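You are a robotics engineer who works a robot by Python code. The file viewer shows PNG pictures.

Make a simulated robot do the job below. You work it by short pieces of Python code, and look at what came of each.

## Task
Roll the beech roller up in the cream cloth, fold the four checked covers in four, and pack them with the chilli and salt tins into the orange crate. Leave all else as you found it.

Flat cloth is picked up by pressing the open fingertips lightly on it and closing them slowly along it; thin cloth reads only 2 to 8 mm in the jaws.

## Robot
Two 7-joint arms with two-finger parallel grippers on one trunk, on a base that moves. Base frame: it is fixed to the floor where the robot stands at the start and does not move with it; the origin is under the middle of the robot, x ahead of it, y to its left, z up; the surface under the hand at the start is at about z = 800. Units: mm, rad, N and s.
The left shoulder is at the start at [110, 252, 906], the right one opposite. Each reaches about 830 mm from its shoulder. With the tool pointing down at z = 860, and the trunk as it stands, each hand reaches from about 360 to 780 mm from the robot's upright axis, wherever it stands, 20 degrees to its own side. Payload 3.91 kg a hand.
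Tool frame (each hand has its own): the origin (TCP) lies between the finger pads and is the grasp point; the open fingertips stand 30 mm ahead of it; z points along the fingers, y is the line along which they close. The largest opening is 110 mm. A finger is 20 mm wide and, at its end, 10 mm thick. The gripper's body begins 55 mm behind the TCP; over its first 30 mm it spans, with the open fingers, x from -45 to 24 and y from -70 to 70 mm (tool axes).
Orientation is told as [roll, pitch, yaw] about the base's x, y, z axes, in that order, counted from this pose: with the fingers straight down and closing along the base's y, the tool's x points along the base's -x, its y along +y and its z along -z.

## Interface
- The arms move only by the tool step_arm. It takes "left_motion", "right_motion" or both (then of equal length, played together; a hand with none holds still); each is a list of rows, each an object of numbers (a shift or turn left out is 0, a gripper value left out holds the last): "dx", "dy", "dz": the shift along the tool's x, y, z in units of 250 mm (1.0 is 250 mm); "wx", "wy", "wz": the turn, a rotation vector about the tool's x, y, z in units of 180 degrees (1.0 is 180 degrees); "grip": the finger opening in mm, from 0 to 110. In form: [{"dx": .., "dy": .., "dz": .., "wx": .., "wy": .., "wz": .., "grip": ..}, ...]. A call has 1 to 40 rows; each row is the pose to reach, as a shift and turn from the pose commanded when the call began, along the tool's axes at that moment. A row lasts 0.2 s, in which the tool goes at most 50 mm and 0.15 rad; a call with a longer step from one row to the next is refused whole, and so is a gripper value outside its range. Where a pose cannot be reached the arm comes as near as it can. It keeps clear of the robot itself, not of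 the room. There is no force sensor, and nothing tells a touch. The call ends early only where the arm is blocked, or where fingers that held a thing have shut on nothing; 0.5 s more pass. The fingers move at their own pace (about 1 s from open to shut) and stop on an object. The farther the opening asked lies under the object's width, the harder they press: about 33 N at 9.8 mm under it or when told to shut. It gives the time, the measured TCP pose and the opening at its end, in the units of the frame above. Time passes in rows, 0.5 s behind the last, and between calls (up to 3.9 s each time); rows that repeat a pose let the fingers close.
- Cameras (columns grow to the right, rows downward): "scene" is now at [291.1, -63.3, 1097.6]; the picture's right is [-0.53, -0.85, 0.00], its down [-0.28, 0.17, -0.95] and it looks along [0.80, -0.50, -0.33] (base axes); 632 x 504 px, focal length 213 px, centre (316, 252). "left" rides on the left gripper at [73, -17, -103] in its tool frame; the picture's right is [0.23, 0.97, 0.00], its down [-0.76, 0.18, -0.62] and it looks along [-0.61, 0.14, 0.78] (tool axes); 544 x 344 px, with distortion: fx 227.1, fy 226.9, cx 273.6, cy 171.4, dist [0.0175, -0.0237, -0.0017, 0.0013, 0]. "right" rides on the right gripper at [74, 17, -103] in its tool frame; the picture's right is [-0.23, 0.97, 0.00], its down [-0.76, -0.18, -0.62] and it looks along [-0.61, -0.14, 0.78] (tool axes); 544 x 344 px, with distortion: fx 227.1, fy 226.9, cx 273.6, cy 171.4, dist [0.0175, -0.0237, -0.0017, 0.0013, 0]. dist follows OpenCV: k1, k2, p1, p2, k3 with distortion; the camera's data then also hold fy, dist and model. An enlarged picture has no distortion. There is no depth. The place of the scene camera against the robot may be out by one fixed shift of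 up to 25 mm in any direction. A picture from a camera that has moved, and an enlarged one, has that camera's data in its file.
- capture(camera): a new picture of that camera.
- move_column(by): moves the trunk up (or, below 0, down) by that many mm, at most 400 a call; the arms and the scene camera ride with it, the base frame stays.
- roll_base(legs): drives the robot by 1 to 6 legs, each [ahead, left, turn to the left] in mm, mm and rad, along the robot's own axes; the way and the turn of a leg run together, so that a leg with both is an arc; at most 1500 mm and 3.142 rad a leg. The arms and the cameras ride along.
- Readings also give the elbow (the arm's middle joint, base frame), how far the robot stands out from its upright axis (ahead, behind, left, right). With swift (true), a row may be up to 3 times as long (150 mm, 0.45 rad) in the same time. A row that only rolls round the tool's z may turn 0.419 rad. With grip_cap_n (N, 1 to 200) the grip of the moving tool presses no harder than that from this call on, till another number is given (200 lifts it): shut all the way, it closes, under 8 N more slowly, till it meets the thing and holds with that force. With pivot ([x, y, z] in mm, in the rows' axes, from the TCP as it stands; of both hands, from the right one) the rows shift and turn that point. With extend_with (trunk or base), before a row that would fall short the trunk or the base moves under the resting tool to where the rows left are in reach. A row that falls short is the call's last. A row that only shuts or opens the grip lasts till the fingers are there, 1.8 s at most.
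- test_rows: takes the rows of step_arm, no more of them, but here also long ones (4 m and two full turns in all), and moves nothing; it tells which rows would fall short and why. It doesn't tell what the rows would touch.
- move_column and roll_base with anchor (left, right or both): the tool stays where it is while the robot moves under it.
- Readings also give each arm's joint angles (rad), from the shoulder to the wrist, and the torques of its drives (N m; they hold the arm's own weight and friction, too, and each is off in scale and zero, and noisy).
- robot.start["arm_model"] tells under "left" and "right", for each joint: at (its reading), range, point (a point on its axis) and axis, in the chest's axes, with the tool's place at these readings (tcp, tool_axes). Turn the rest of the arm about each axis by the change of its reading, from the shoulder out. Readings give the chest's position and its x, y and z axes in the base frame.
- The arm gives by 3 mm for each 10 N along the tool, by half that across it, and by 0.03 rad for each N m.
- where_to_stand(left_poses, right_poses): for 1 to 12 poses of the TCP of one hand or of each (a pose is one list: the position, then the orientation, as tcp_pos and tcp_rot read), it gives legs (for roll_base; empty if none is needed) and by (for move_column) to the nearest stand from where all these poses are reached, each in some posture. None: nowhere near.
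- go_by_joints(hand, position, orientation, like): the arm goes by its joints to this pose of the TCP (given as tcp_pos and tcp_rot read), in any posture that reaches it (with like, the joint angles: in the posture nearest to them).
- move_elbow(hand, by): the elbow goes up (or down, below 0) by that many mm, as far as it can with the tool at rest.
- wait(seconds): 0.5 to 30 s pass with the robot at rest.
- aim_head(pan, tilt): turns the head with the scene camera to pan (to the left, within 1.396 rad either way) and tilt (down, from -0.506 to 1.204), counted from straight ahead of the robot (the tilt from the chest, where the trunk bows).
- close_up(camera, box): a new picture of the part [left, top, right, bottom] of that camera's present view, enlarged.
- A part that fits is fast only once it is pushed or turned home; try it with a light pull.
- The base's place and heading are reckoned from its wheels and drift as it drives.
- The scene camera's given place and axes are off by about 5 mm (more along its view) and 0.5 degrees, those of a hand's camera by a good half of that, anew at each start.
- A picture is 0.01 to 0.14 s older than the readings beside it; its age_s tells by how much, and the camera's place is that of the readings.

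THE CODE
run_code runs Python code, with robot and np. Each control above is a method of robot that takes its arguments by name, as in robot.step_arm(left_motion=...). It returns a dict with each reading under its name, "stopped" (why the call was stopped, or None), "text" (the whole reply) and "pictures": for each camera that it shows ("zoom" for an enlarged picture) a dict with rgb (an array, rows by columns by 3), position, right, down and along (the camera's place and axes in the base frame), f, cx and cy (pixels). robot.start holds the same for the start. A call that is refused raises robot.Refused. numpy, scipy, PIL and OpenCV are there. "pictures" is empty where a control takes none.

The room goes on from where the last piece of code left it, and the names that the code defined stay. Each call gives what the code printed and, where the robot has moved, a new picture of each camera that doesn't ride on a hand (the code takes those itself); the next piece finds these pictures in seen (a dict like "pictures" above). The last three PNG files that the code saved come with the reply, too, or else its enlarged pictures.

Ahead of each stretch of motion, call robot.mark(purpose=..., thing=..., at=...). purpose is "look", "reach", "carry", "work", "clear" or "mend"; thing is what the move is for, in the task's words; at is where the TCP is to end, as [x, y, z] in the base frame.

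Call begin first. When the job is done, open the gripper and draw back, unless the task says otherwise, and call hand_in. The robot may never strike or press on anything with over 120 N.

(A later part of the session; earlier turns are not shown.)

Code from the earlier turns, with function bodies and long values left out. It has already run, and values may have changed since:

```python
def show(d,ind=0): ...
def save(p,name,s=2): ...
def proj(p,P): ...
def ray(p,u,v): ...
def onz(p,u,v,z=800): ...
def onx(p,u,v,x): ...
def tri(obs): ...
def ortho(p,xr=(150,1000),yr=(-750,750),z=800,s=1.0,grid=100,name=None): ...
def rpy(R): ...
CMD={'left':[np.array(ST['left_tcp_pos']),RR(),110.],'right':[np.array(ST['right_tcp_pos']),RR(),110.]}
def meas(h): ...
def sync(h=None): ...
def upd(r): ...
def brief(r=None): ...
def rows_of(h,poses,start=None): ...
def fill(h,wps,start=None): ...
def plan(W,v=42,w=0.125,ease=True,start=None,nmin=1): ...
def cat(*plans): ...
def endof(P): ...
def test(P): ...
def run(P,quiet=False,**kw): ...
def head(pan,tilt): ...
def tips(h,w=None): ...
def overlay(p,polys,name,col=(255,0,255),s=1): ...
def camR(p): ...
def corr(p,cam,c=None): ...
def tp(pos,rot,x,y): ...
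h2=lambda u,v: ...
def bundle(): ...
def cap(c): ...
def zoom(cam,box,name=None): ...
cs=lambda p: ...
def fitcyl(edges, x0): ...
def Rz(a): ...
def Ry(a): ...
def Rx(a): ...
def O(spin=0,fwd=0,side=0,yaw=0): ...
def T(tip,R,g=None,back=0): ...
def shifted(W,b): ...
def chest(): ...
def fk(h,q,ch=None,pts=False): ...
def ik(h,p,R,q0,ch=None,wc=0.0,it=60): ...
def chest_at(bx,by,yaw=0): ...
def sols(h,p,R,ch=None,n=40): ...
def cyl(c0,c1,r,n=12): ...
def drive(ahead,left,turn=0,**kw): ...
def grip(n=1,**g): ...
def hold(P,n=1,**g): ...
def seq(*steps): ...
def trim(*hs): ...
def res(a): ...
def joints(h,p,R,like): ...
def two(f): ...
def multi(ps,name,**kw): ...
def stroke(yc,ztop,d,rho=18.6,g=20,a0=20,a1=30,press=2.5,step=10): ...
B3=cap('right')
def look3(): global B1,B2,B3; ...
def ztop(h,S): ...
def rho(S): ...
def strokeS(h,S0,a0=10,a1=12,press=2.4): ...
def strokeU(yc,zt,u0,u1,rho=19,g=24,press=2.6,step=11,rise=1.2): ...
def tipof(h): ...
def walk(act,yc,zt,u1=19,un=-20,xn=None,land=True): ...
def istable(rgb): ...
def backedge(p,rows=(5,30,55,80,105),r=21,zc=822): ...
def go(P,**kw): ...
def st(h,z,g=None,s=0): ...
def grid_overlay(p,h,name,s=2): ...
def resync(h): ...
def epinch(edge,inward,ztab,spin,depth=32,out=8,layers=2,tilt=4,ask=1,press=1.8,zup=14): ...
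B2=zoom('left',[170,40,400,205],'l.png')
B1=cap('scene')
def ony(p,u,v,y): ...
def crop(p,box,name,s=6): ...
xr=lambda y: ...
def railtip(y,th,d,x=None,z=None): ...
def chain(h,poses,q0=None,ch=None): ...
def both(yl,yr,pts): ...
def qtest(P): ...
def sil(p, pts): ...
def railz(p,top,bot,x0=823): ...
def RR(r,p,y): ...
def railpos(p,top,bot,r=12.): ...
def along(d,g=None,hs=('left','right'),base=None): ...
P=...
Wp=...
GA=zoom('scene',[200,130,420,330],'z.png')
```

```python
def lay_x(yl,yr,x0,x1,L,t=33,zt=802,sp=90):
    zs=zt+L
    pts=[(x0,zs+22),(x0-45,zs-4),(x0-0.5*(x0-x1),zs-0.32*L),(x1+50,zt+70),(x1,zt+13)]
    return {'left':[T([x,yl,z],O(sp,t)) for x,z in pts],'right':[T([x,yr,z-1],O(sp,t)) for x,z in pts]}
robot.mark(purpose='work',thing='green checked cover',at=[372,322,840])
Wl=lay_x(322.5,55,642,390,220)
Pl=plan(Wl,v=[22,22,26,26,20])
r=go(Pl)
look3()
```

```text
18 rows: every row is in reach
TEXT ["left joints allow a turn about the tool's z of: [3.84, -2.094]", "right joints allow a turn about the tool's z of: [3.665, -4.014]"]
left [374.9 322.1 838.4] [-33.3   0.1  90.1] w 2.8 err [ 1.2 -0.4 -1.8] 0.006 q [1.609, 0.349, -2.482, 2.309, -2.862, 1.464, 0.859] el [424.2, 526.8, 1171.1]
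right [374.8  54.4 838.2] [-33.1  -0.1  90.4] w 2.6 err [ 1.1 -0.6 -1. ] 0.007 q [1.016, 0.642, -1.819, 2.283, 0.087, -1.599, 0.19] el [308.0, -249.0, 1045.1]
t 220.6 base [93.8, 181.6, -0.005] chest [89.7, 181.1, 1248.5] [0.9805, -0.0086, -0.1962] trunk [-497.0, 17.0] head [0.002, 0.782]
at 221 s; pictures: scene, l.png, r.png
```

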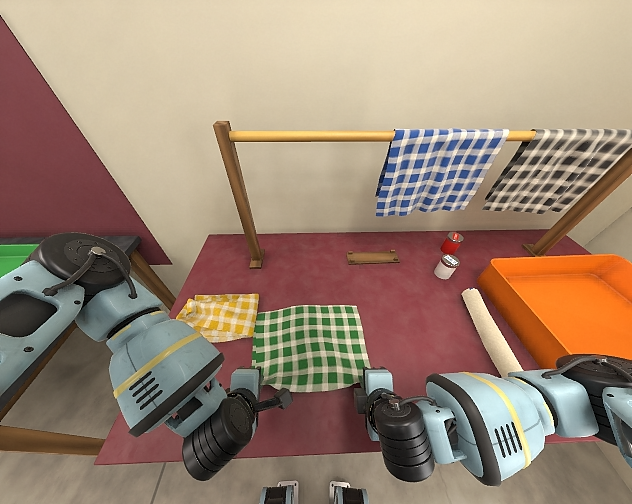

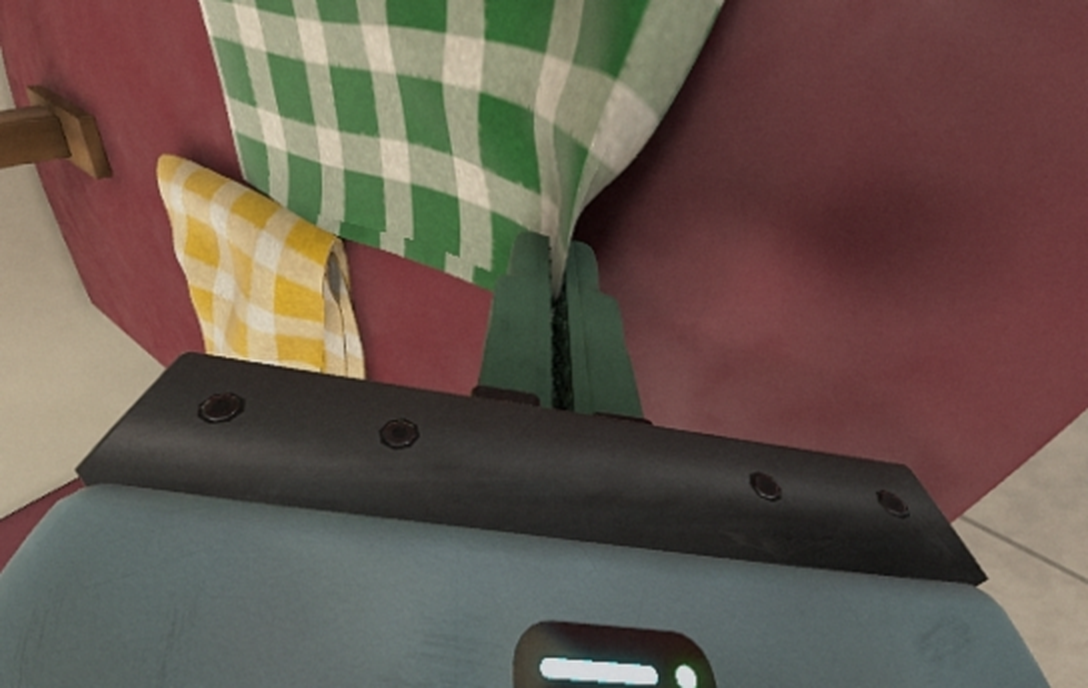

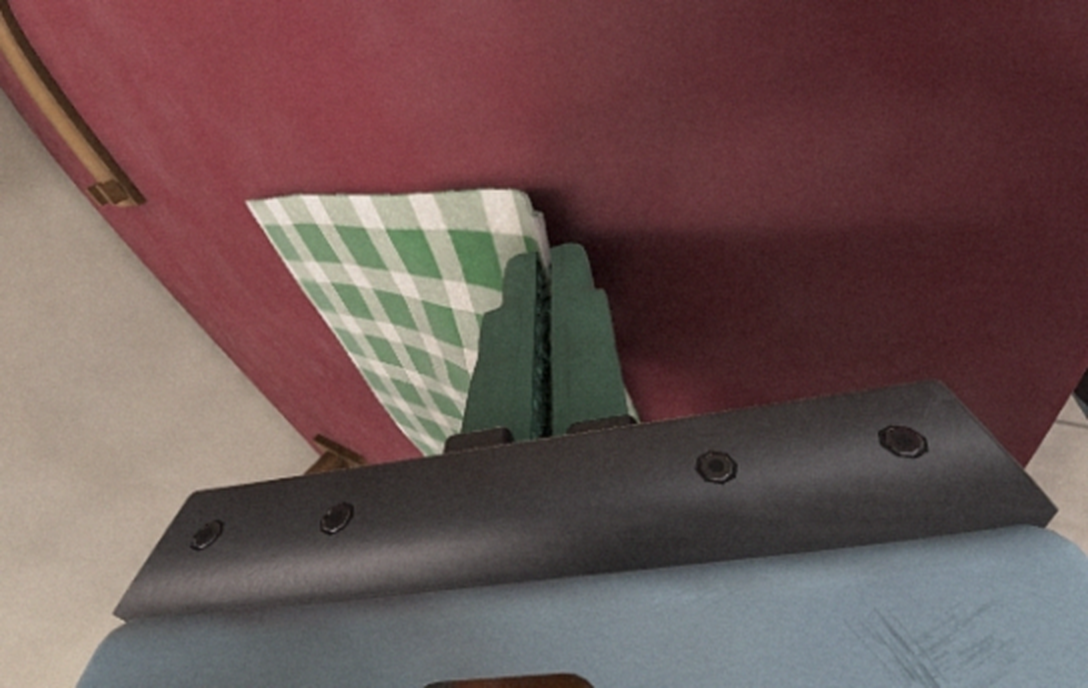

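```python
def release(dirv,up=(1.5,4,10,25),out=(0,3,8,16),g=22,hs=('left','right')):
    d=np.array(list(dirv)+[0.]) 
    return {h:[(CMD[h][0]+d*o+np.array([0,0,u]),CMD[h][1],g) for o,u in zip(out,up)] for h in hs}
robot.mark(purpose='clear',thing='green checked cover',at=[430,330,950])
P1=release((-1,0))
e=endof(P1)
W={'left':[T([385,325,880],O(85,22),40),T([470,330,935],O(55,5),50)],
   'right':[T([365,50,875],O(85,22),40),T([380,55,925],O(55,0),50)]}
P=cat(P1,plan(W,start=e,v=35))
r=go(P,grip_cap_n=200)
look3()
GA=zoom('scene',[230,280,400,416],'z.png')
ortho(GA,xr=(330,680),yr=(0,420),z=806,s=2.2,grid=50,name='o.png');
```

```text
12 rows: every row is in reach
TEXT ["left joints allow a turn about the tool's z of: [2.269, -3.665]", "right joints allow a turn about the tool's z of: [2.443, -3.665]"]
left [468.3 329.9 963.5] [-4.4 -2.8 55.2] w 49.6 err [ 0.9 -0.1 -1.4] 0.006 q [2.023, 0.592, -2.175, 2.117, -1.726, 1.061, -0.648] el [398.0, 596.0, 1301.2]
right [381.1  54.6 953.7] [ 0.   0.3 55.1] w 49.4 err [ 1.1 -0.4 -1.3] 0.006 q [1.168, 0.632, -1.314, 2.293, 1.133, -1.794, 0.581] el [345.9, -246.2, 1089.8]
t 223.6 base [93.8, 181.6, -0.005] chest [89.6, 181.3, 1248.6] [0.9806, -0.0086, -0.1959] trunk [-497.0, 17.0] head [0.002, 0.782]
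at 224 s; pictures: scene, r.png, z.png, o.png
```

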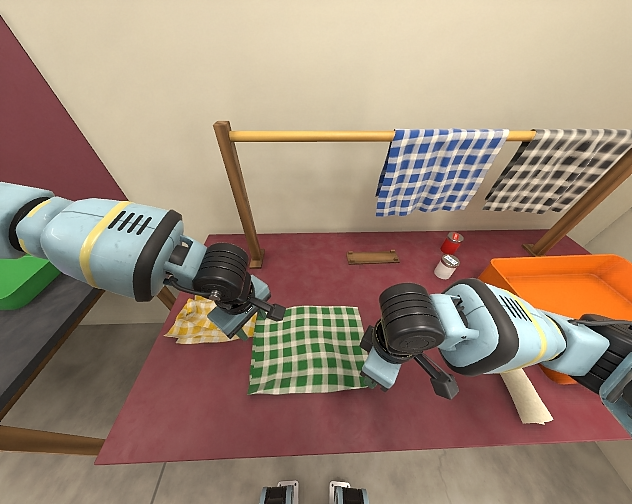

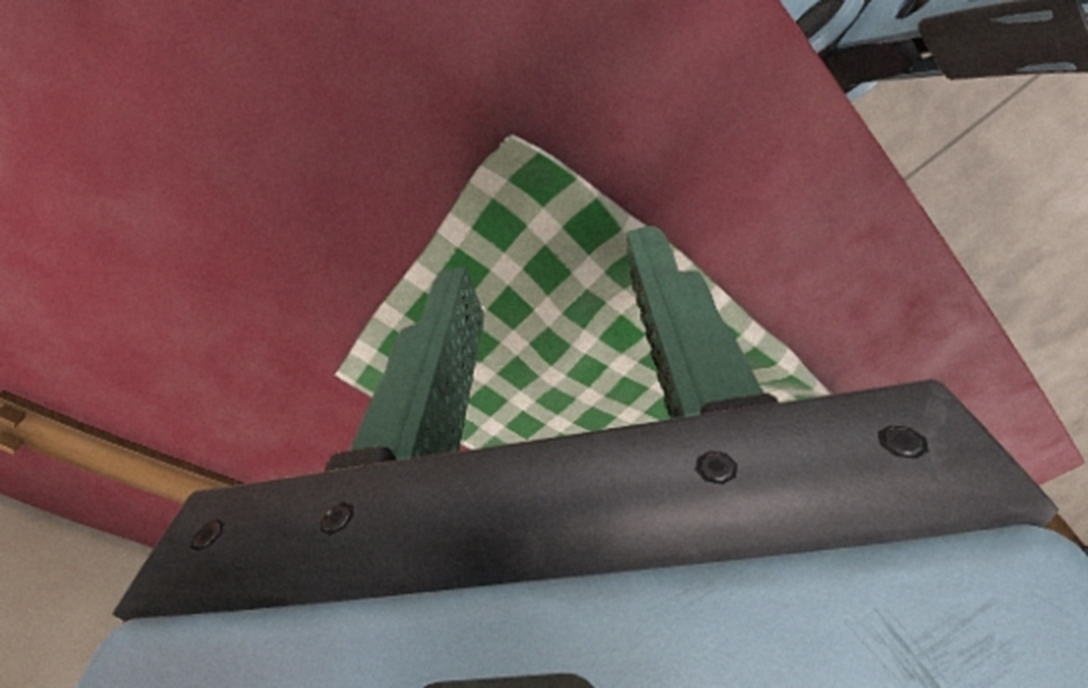

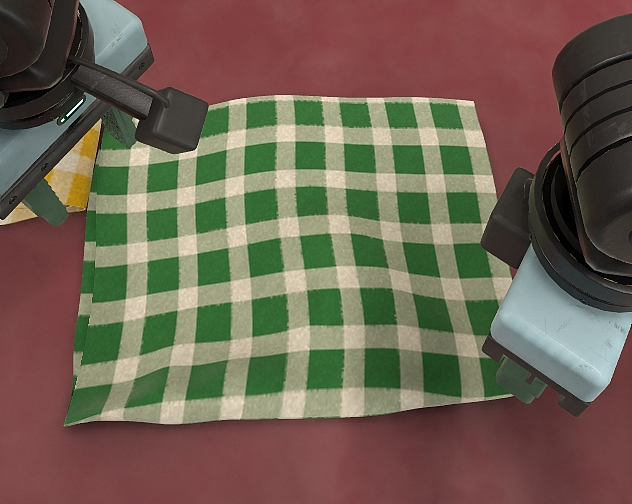

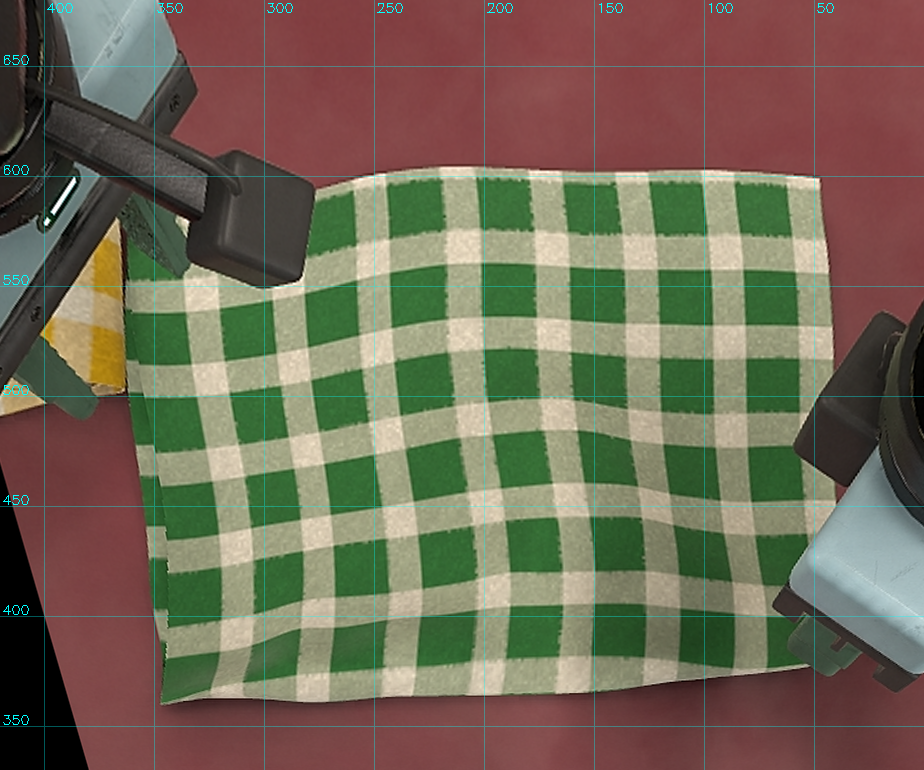

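```python
ZT={'left':802.2,'right':801.2}
def tand(pf,pn,dy,z,side,g=None,dx=0,fw=(0,0)):
    return {'left':[T([pf[0]+dx,pf[1]+dy,z+ZT['left']-802],O(0,fw[0],side),g)],'right':[T([pn[0]+dx,pn[1]+dy,z+ZT['right']-802],O(0,fw[1],side),g)]}
def merge(*Ws):
    return {h:sum([w[h] for w in Ws],[]) for h in Ws[0]}
pf,pn=(584,202),(389,192)
Wa={'left':[T([570,235,885],O(15),52),T([*pf,822],O(0),52)],'right':[T([380,150,880],O(15),52),T([*pn,830],O(0),52)]}
pf2,pn2=(584,197),(387,197)
for side in (22,27,32):
    Wb=merge(tand(pf,pn,0,804,0),tand(pf,pn,40,920,0),tand(pf2,pn2,165,965,10),tand(pf2,pn2,130,930,side),tand(pf2,pn2,15,816,side),tand(pf2,pn2,0,835,side))
    print(side,qtest(seq((Wa,dict(v=80,w=0.3)),(Wb,dict(v=80,w=0.3)))))
```

```text
22 every row is in reach
27 every row is in reach
32 left hand would fall short: row 24, 25 (row 24: the arm would meet the robot's body; short by 5.0 mm and 0.0 rad; the last pose is in reach with the trunk moved by -50.0 mm; with extend_with the robot looks for a place from which the rows are in reach)
at 224 s; pictures: scene
```

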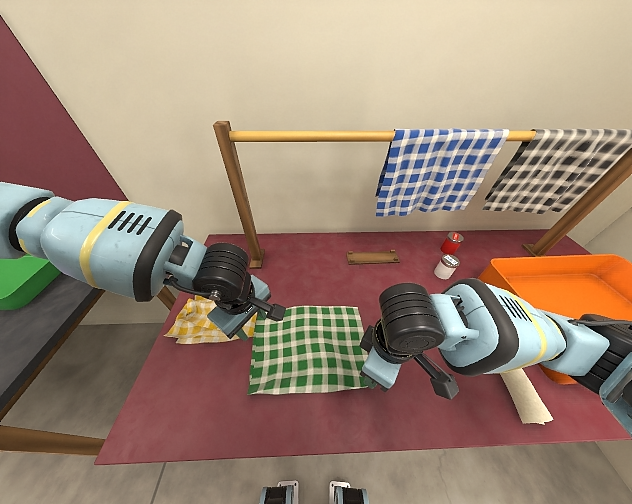

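```python
robot.mark(purpose='reach',thing='green checked cover',at=[584,202,834])
r=go(plan(Wa,v=[35,25]))
look3()
for p,n in ((B2,'l.png'),(B3,'r.png')):
    overlay(p,[[[584,176,806],[584,228,806]],[[574,202,806],[594,202,806]],[[389,166,808],[389,218,808]],[[379,192,808],[399,192,808]]],n,s=2)
```

```text
10 rows: every row is in reach
TEXT ["left joints allow a turn about the tool's z of: [0.873, -5.061]", "right joints allow a turn about the tool's z of: [1.92, -4.887]"]
left [584.9 202.3 850.5] [-0.1 -0.4  0.1] w 52.8 err [ 0.9  0.3 -1.5] 0.008 q [1.646, 0.084, -2.066, 1.189, -1.499, 1.051, -2.014] el [440.9, 432.1, 1190.1]
right [389.1 191.3 858.3] [-0.4 -0.3  0.3] w 52.4 err [ 0.1 -0.7 -1.7] 0.010 q [1.042, 0.211, -1.456, 1.854, 0.866, -1.709, 1.538] el [356.9, -113.8, 1026.8]
t 226.2 base [93.8, 181.6, -0.005] chest [89.6, 181.2, 1248.6] [0.9806, -0.0086, -0.1957] trunk [-497.0, 17.0] head [0.002, 0.782]
at 226 s; pictures: scene, l.png, r.png
```

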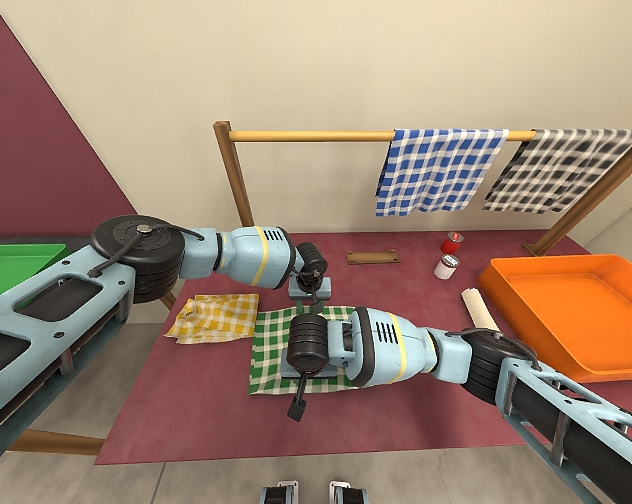

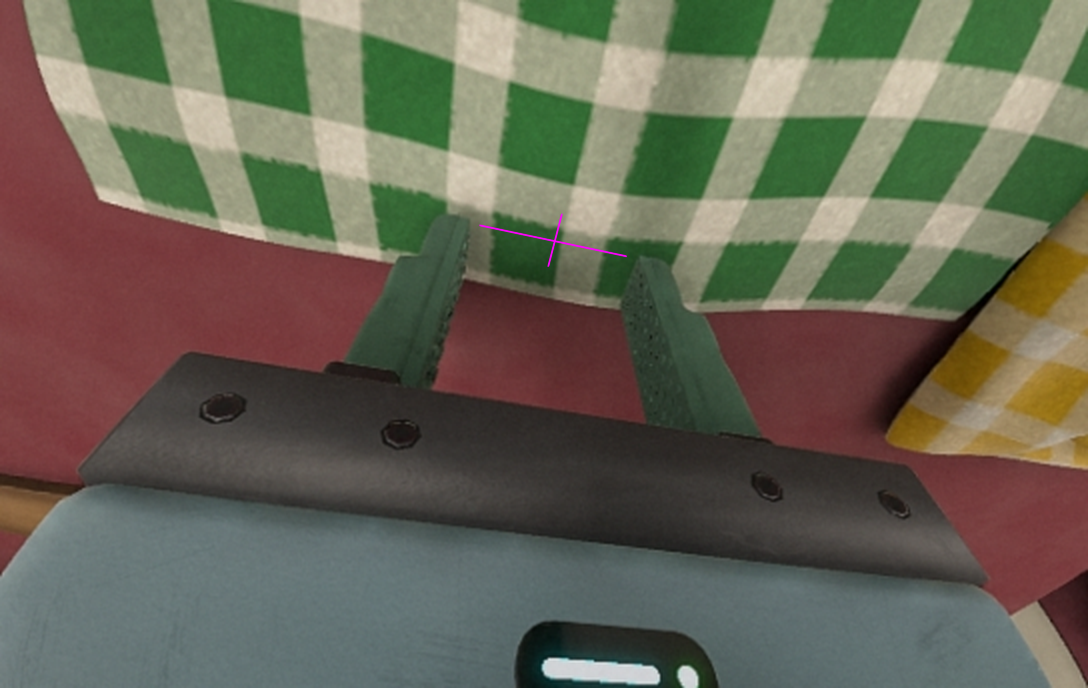

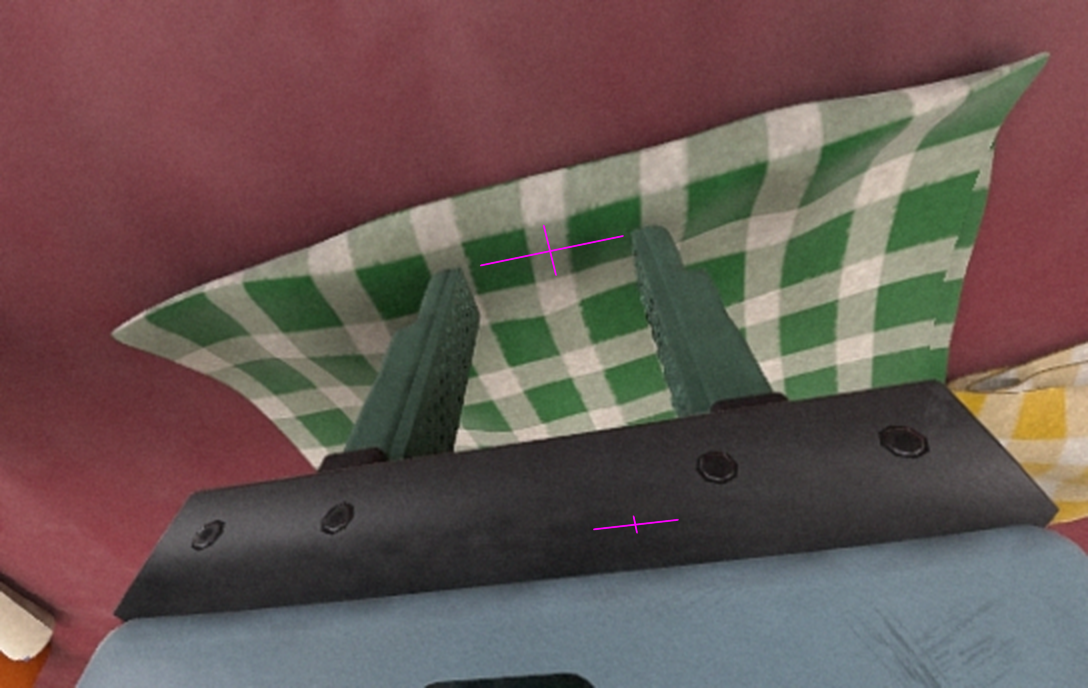

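```python
trim('left','right')
pf,pn=(584,202),(388,187)
W={'left':[T([*pf,809],O(0),52),T([*pf,803.5],O(0),52)],'right':[T([*pn,809],O(0),52),T([*pn,802.5],O(0),52)]}
r=go(plan(W,v=[12,4]))
look3()
```

```text
5 rows: every row is in reach
TEXT ["left joints allow a turn about the tool's z of: [0.873, -5.061]", "right joints allow a turn about the tool's z of: [2.094, -4.887]"]
left [584.9 201.5 836.8] [-0.1 -0.3  0.2] w 51.6 err [ 0.9 -0.5  3.3] 0.007 q [1.616, 0.07, -2.073, 1.152, -1.508, 1.038, -2.025] el [439.1, 427.1, 1180.0]
right [388.2 187.  832.3] [ 0.1 -0.3 -0.1] w 51.4 err [ 0.2  0.  -0.2] 0.006 q [1.019, 0.229, -1.491, 1.819, 0.834, -1.639, 1.525] el [349.9, -120.2, 1020.8]
t 227.7 base [93.8, 181.6, -0.005] chest [89.3, 181.3, 1248.5] [0.9806, -0.0086, -0.1958] trunk [-497.0, 17.0] head [0.002, 0.782]
at 228 s; pictures: scene, l.png, r.png
```

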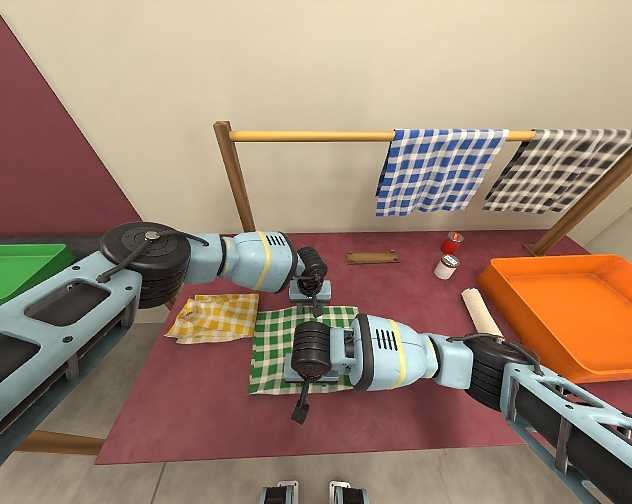

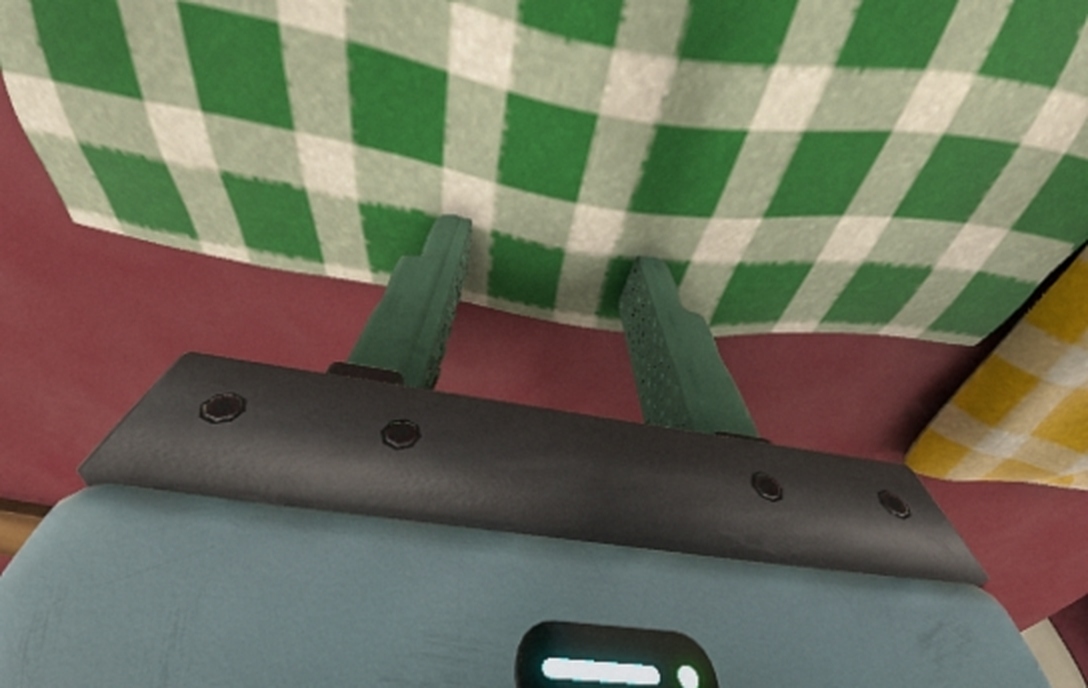

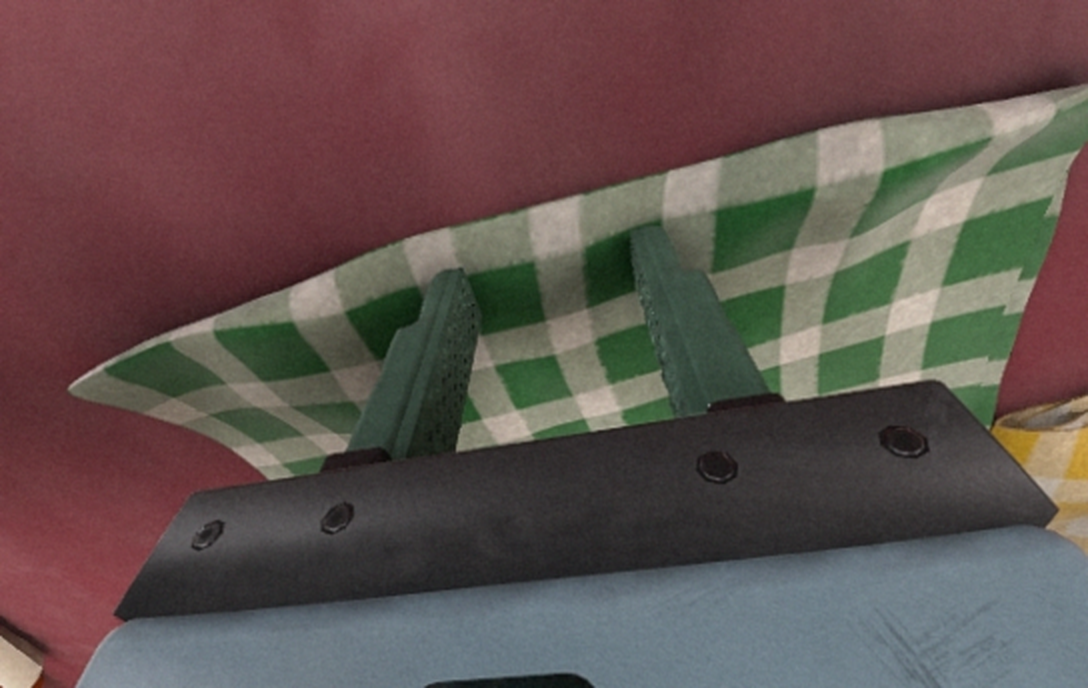

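```python
dz={'left':1.2,'right':-2.2}
gs=[52,52,46,39,32,25,18,12,6,1,1,1]
P={h:[(CMD[h][0]+np.array([0,0,dz[h]]),CMD[h][1],float(g)) for g in gs] for h in dz}
r=run(P)
look3()
```

```text
TEXT ["left joints allow a turn about the tool's z of: [0.873, -5.061]", "right joints allow a turn about the tool's z of: [2.094, -4.887]"]
left [584.9 201.7 837. ] [-0.3 -0.1  0.2] w 8.0 err [ 0.9 -0.3  2.3] 0.007 q [1.614, 0.073, -2.068, 1.15, -1.503, 1.04, -2.03] el [438.9, 428.0, 1178.9]
right [388.4 187.2 831.5] [ 0.  -0.4  0. ] w 2.4 err [0.4 0.2 1.2] 0.007 q [1.018, 0.227, -1.491, 1.815, 0.829, -1.639, 1.522] el [349.9, -119.0, 1020.0]
t 241.5 base [93.8, 181.6, -0.005] chest [89.4, 181.2, 1248.5] [0.9805, -0.0086, -0.1961] trunk [-497.0, 17.0] head [0.002, 0.782]
at 242 s; pictures: scene, l.png, r.png
```

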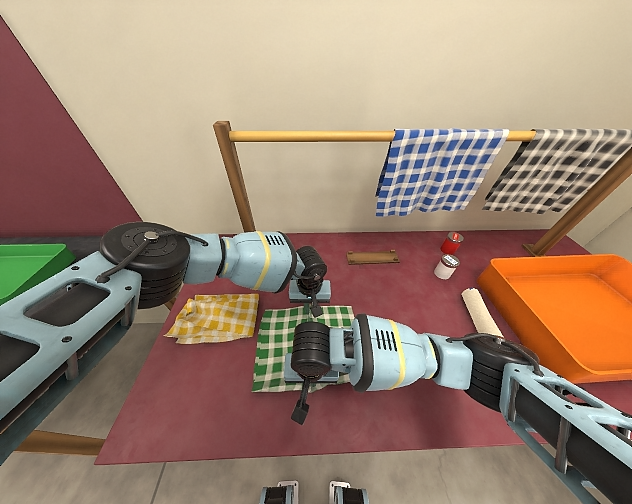

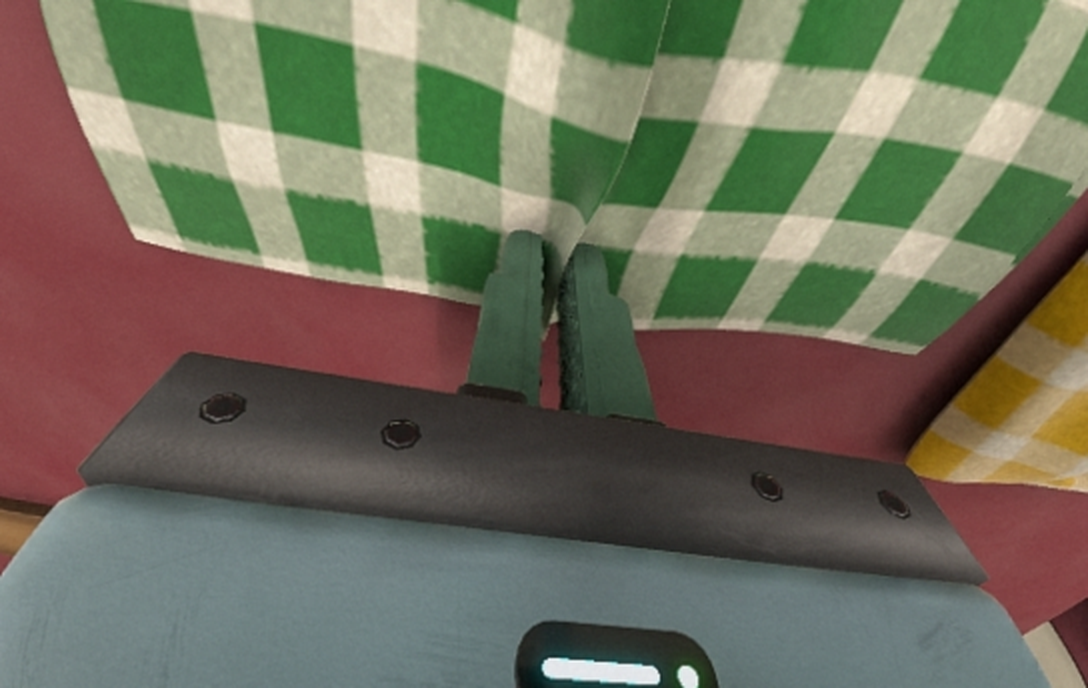

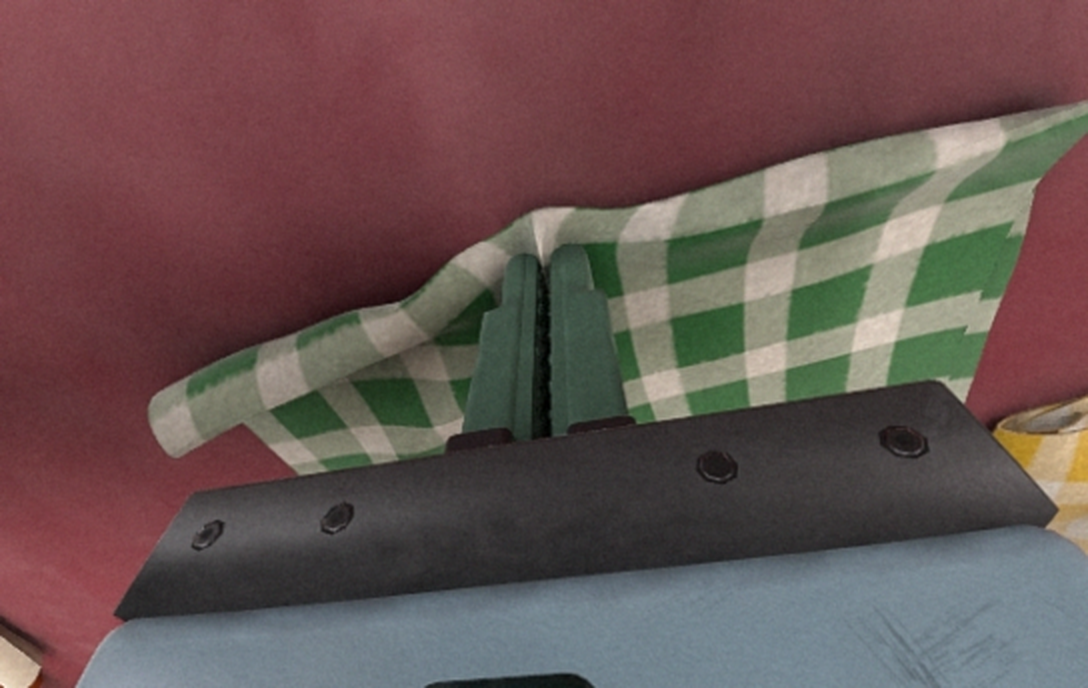

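```python
robot.mark(purpose='work',thing='green checked cover',at=[584,350,1005])
pf2,pn2=(584,197),(386,197)
W=merge(tand(pf,pn,0,825,0),tand(pf2,pn2,12,900,0),tand(pf2,pn2,70,965,3),tand(pf2,pn2,160,978,12))
r=go(plan(W,v=[12,25,30,30]))
look3()
GA=zoom('scene',[200,230,400,390],'z.png')
```

```text
12 rows: every row is in reach
TEXT ["left joints allow a turn about the tool's z of: [0.873, -5.061]", "right joints allow a turn about the tool's z of: [1.396, -4.712]"]
left [ 584.   350.8 1007.8] [11.8 -0.1  0.2] w 2.4 err [0.  0.  0.3] 0.005 q [2.012, 0.436, -2.082, 1.593, -1.442, 1.351, -2.046] el [419.0, 547.0, 1307.0]
right [ 385.8  351.6 1006.4] [11.7 -0.1  0.2] w 2.2 err [-0.2  0.8 -0.1] 0.007 q [1.4, -0.168, -1.424, 1.655, 1.182, -1.597, 1.738] el [411.0, 11.1, 1133.0]
t 244.4 base [93.8, 181.6, -0.005] chest [89.3, 181.2, 1249.0] [0.9809, -0.0087, -0.1941] trunk [-497.0, 17.0] head [0.002, 0.782]
at 246 s; pictures: scene, l.png, r.png, z.png
```

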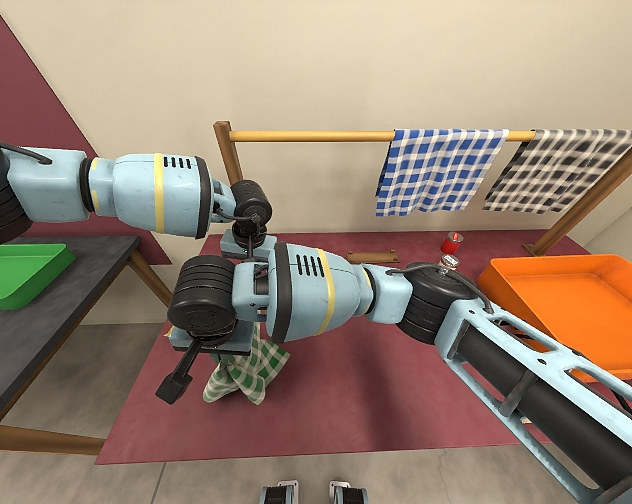

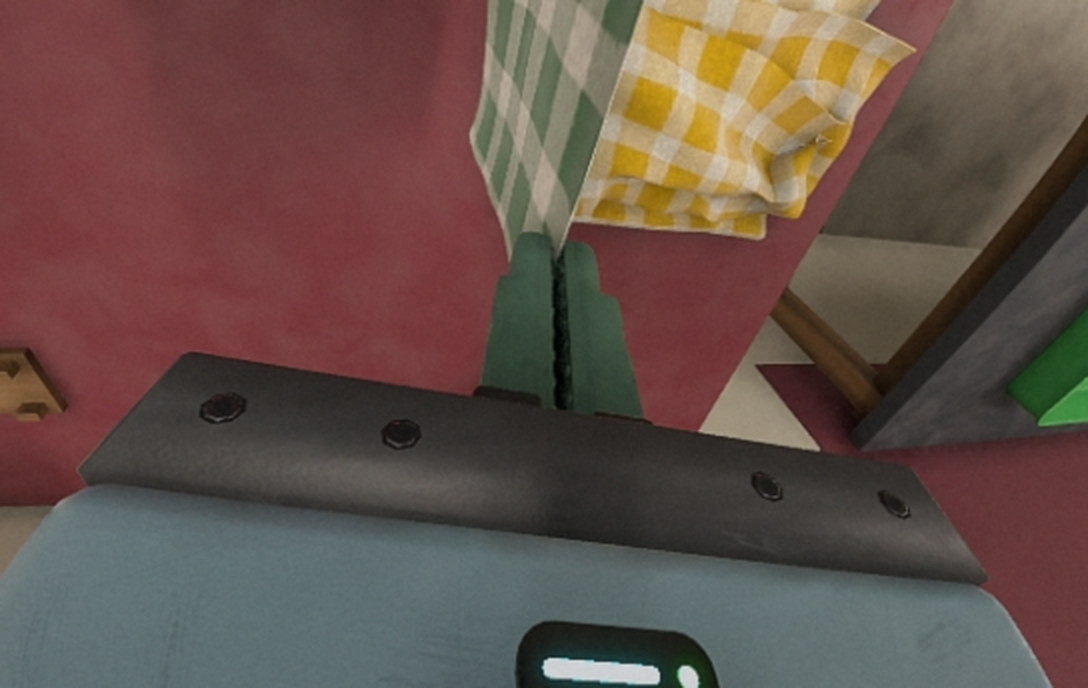

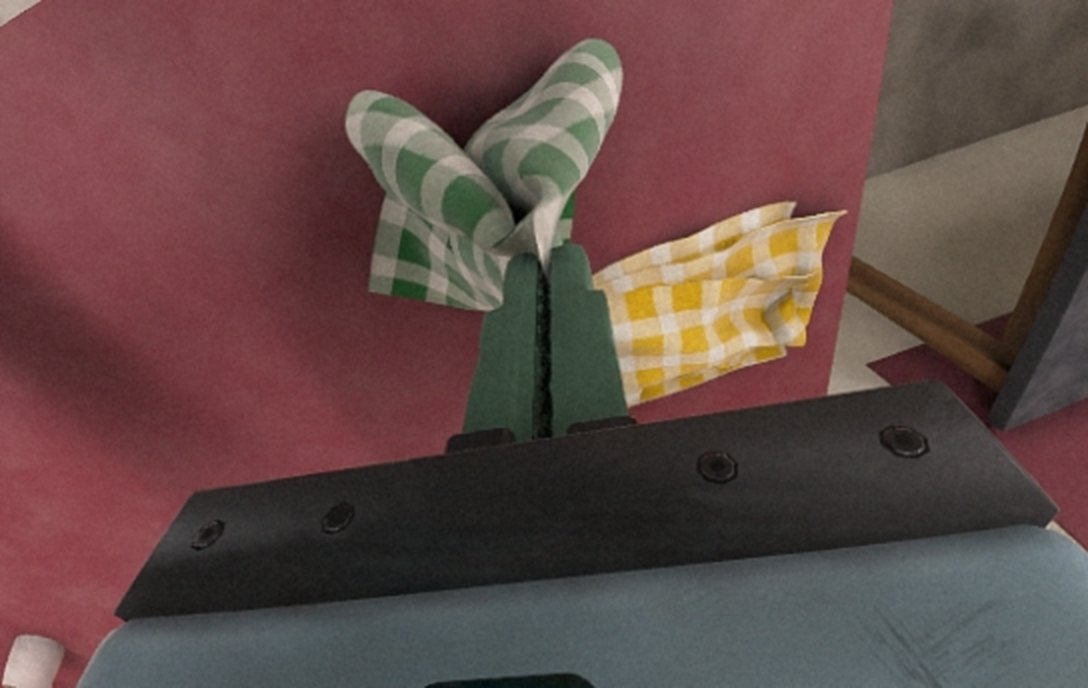

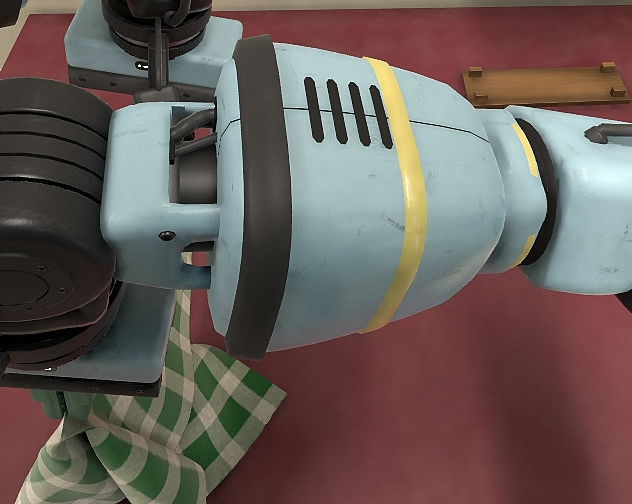

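```python
GB=zoom('scene',[180,315,310,419],'z.png')
GC=zoom('right',[130,0,370,190],'z2.png')
print(tri([(B1,257,403),(B3,*h2(365,93))]),tri([(B1,207,401),(B3,*h2(600,41))]),tri([(GA,286,394),(B3,*h2(370,291))]))
```

```text
(array([333.4, 307.9, 858.5]), [0.5, 0.5]) (array([342.3, 425.8, 834.5]), [0.5, 0.5]) (array([448.9, 249.6, 809.9]), [0.8, 0.8])
at 247 s; pictures: z.png, z2.png
```

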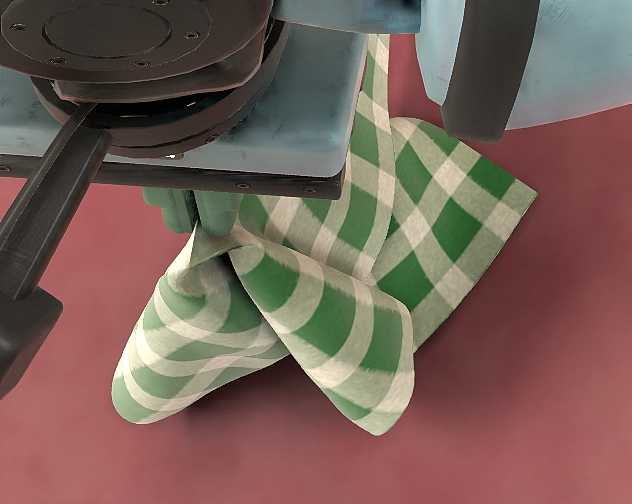

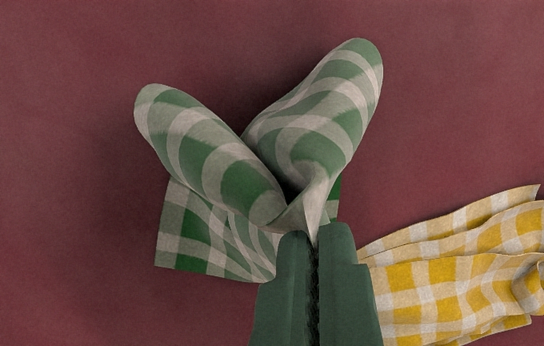

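```python
robot.mark(purpose='mend',thing='green checked cover',at=[620,190,865])
pf3,pn3=(618,190),(422,190)
W=merge(tand(pf3,pn3,60,990,4),tand(pf3,pn3,0,960,0),tand(pf3,pn3,0,880,0),tand(pf3,pn3,0,838,0))
P=plan(W,v=[35,30,22,18])
r=go(P)
look3()
```

```text
13 rows: every row is in reach
TEXT ["left joints allow a turn about the tool's z of: [0.698, -5.236]", "right joints allow a turn about the tool's z of: [1.92, -4.712]"]
left [618.4 190.  868. ] [ 0.1 -0.4  0.1] w 2.4 err [ 0.4  0.  -0.2] 0.007 q [1.637, 0.012, -2.018, 0.997, -1.442, 1.121, -2.143] el [439.7, 407.1, 1188.0]
right [422.1 190.1 867.3] [-0.1 -0.1  0.1] w 2.2 err [0.1 0.1 0.1] 0.002 q [1.26, 0.216, -1.604, 1.78, 1.052, -1.541, 1.569] el [396.1, -115.9, 1081.9]
t 250.4 base [93.8, 181.6, -0.005] chest [89.9, 181.2, 1248.4] [0.9804, -0.0086, -0.197] trunk [-497.0, 17.0] head [0.002, 0.782]
at 250 s; pictures: scene, l.png, r.png
```

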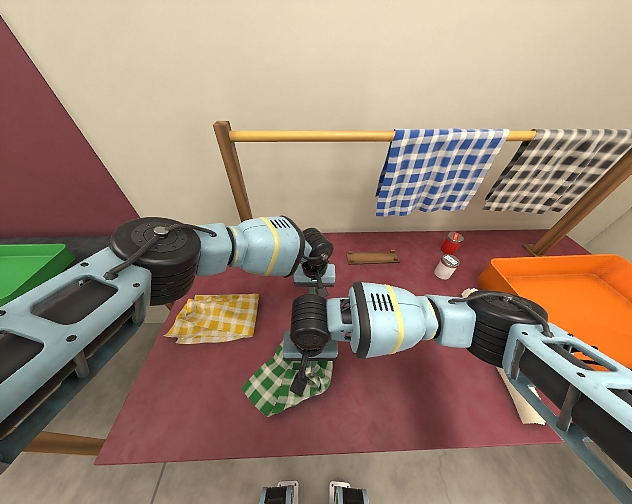

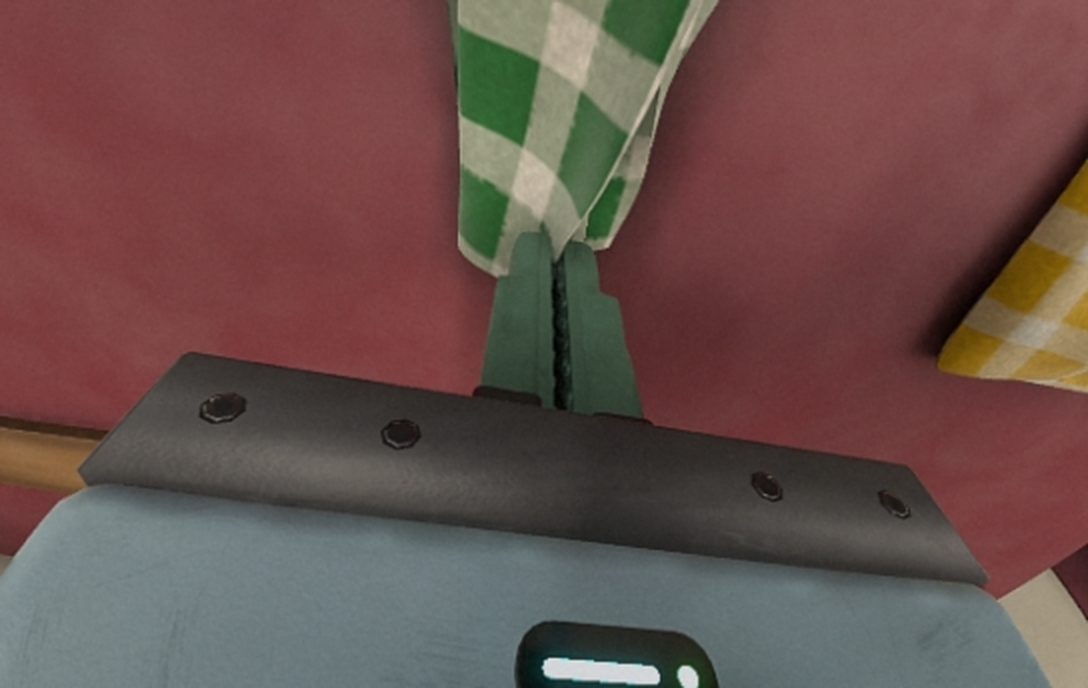

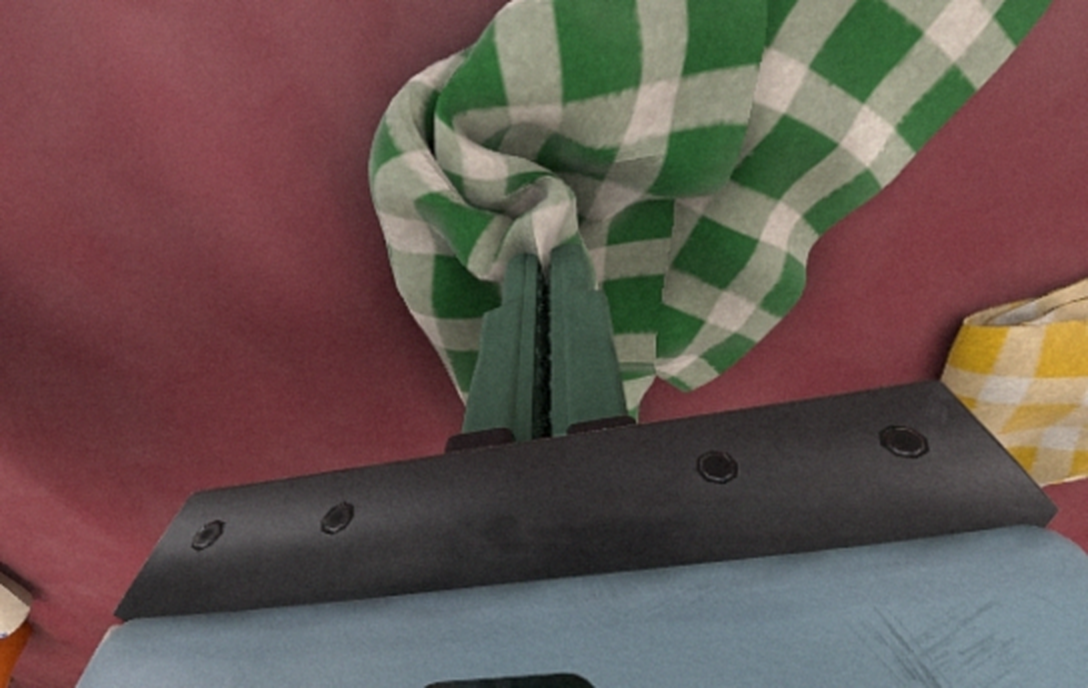

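```python
c=CMD['right']
P1={'right':[(c[0]+np.array([0,0,z]),c[1],30.) for z in (1,4,14)]}
W={'right':[T([420,175,905],O(5),45),T([395,60,940],O(25),50)]}
r=go(cat(P1,plan(W,start=endof(P1),v=35)))
look3()
GA=zoom('scene',[225,295,385,423],'z.png')
ortho(GA,xr=(290,660),yr=(60,400),z=808,s=2.6,grid=50,name='o.png');
```

```text
10 rows: every row is in reach
TEXT ["right joints allow a turn about the tool's z of: [1.92, -4.189]"]
left [618.5 190.1 868.1] [ 0.  -0.4  0.2] w 2.4 err [ 0.5  0.1 -0.1] 0.008 q [1.637, 0.012, -2.018, 0.997, -1.442, 1.121, -2.143] el [439.7, 407.1, 1188.0]
right [395.2  60.7 970. ] [ 0.  -0.4 25. ] w 49.8 err [0.2 0.7 0. ] 0.007 q [1.417, 0.641, -1.503, 2.267, 1.257, -1.635, 1.161] el [373.8, -248.0, 1148.1]
t 253.1 base [93.8, 181.6, -0.005] chest [90.0, 181.3, 1248.3] [0.9803, -0.0086, -0.1973] trunk [-497.0, 17.0] head [0.002, 0.782]
at 253 s; pictures: scene, r.png, z.png, o.png
```

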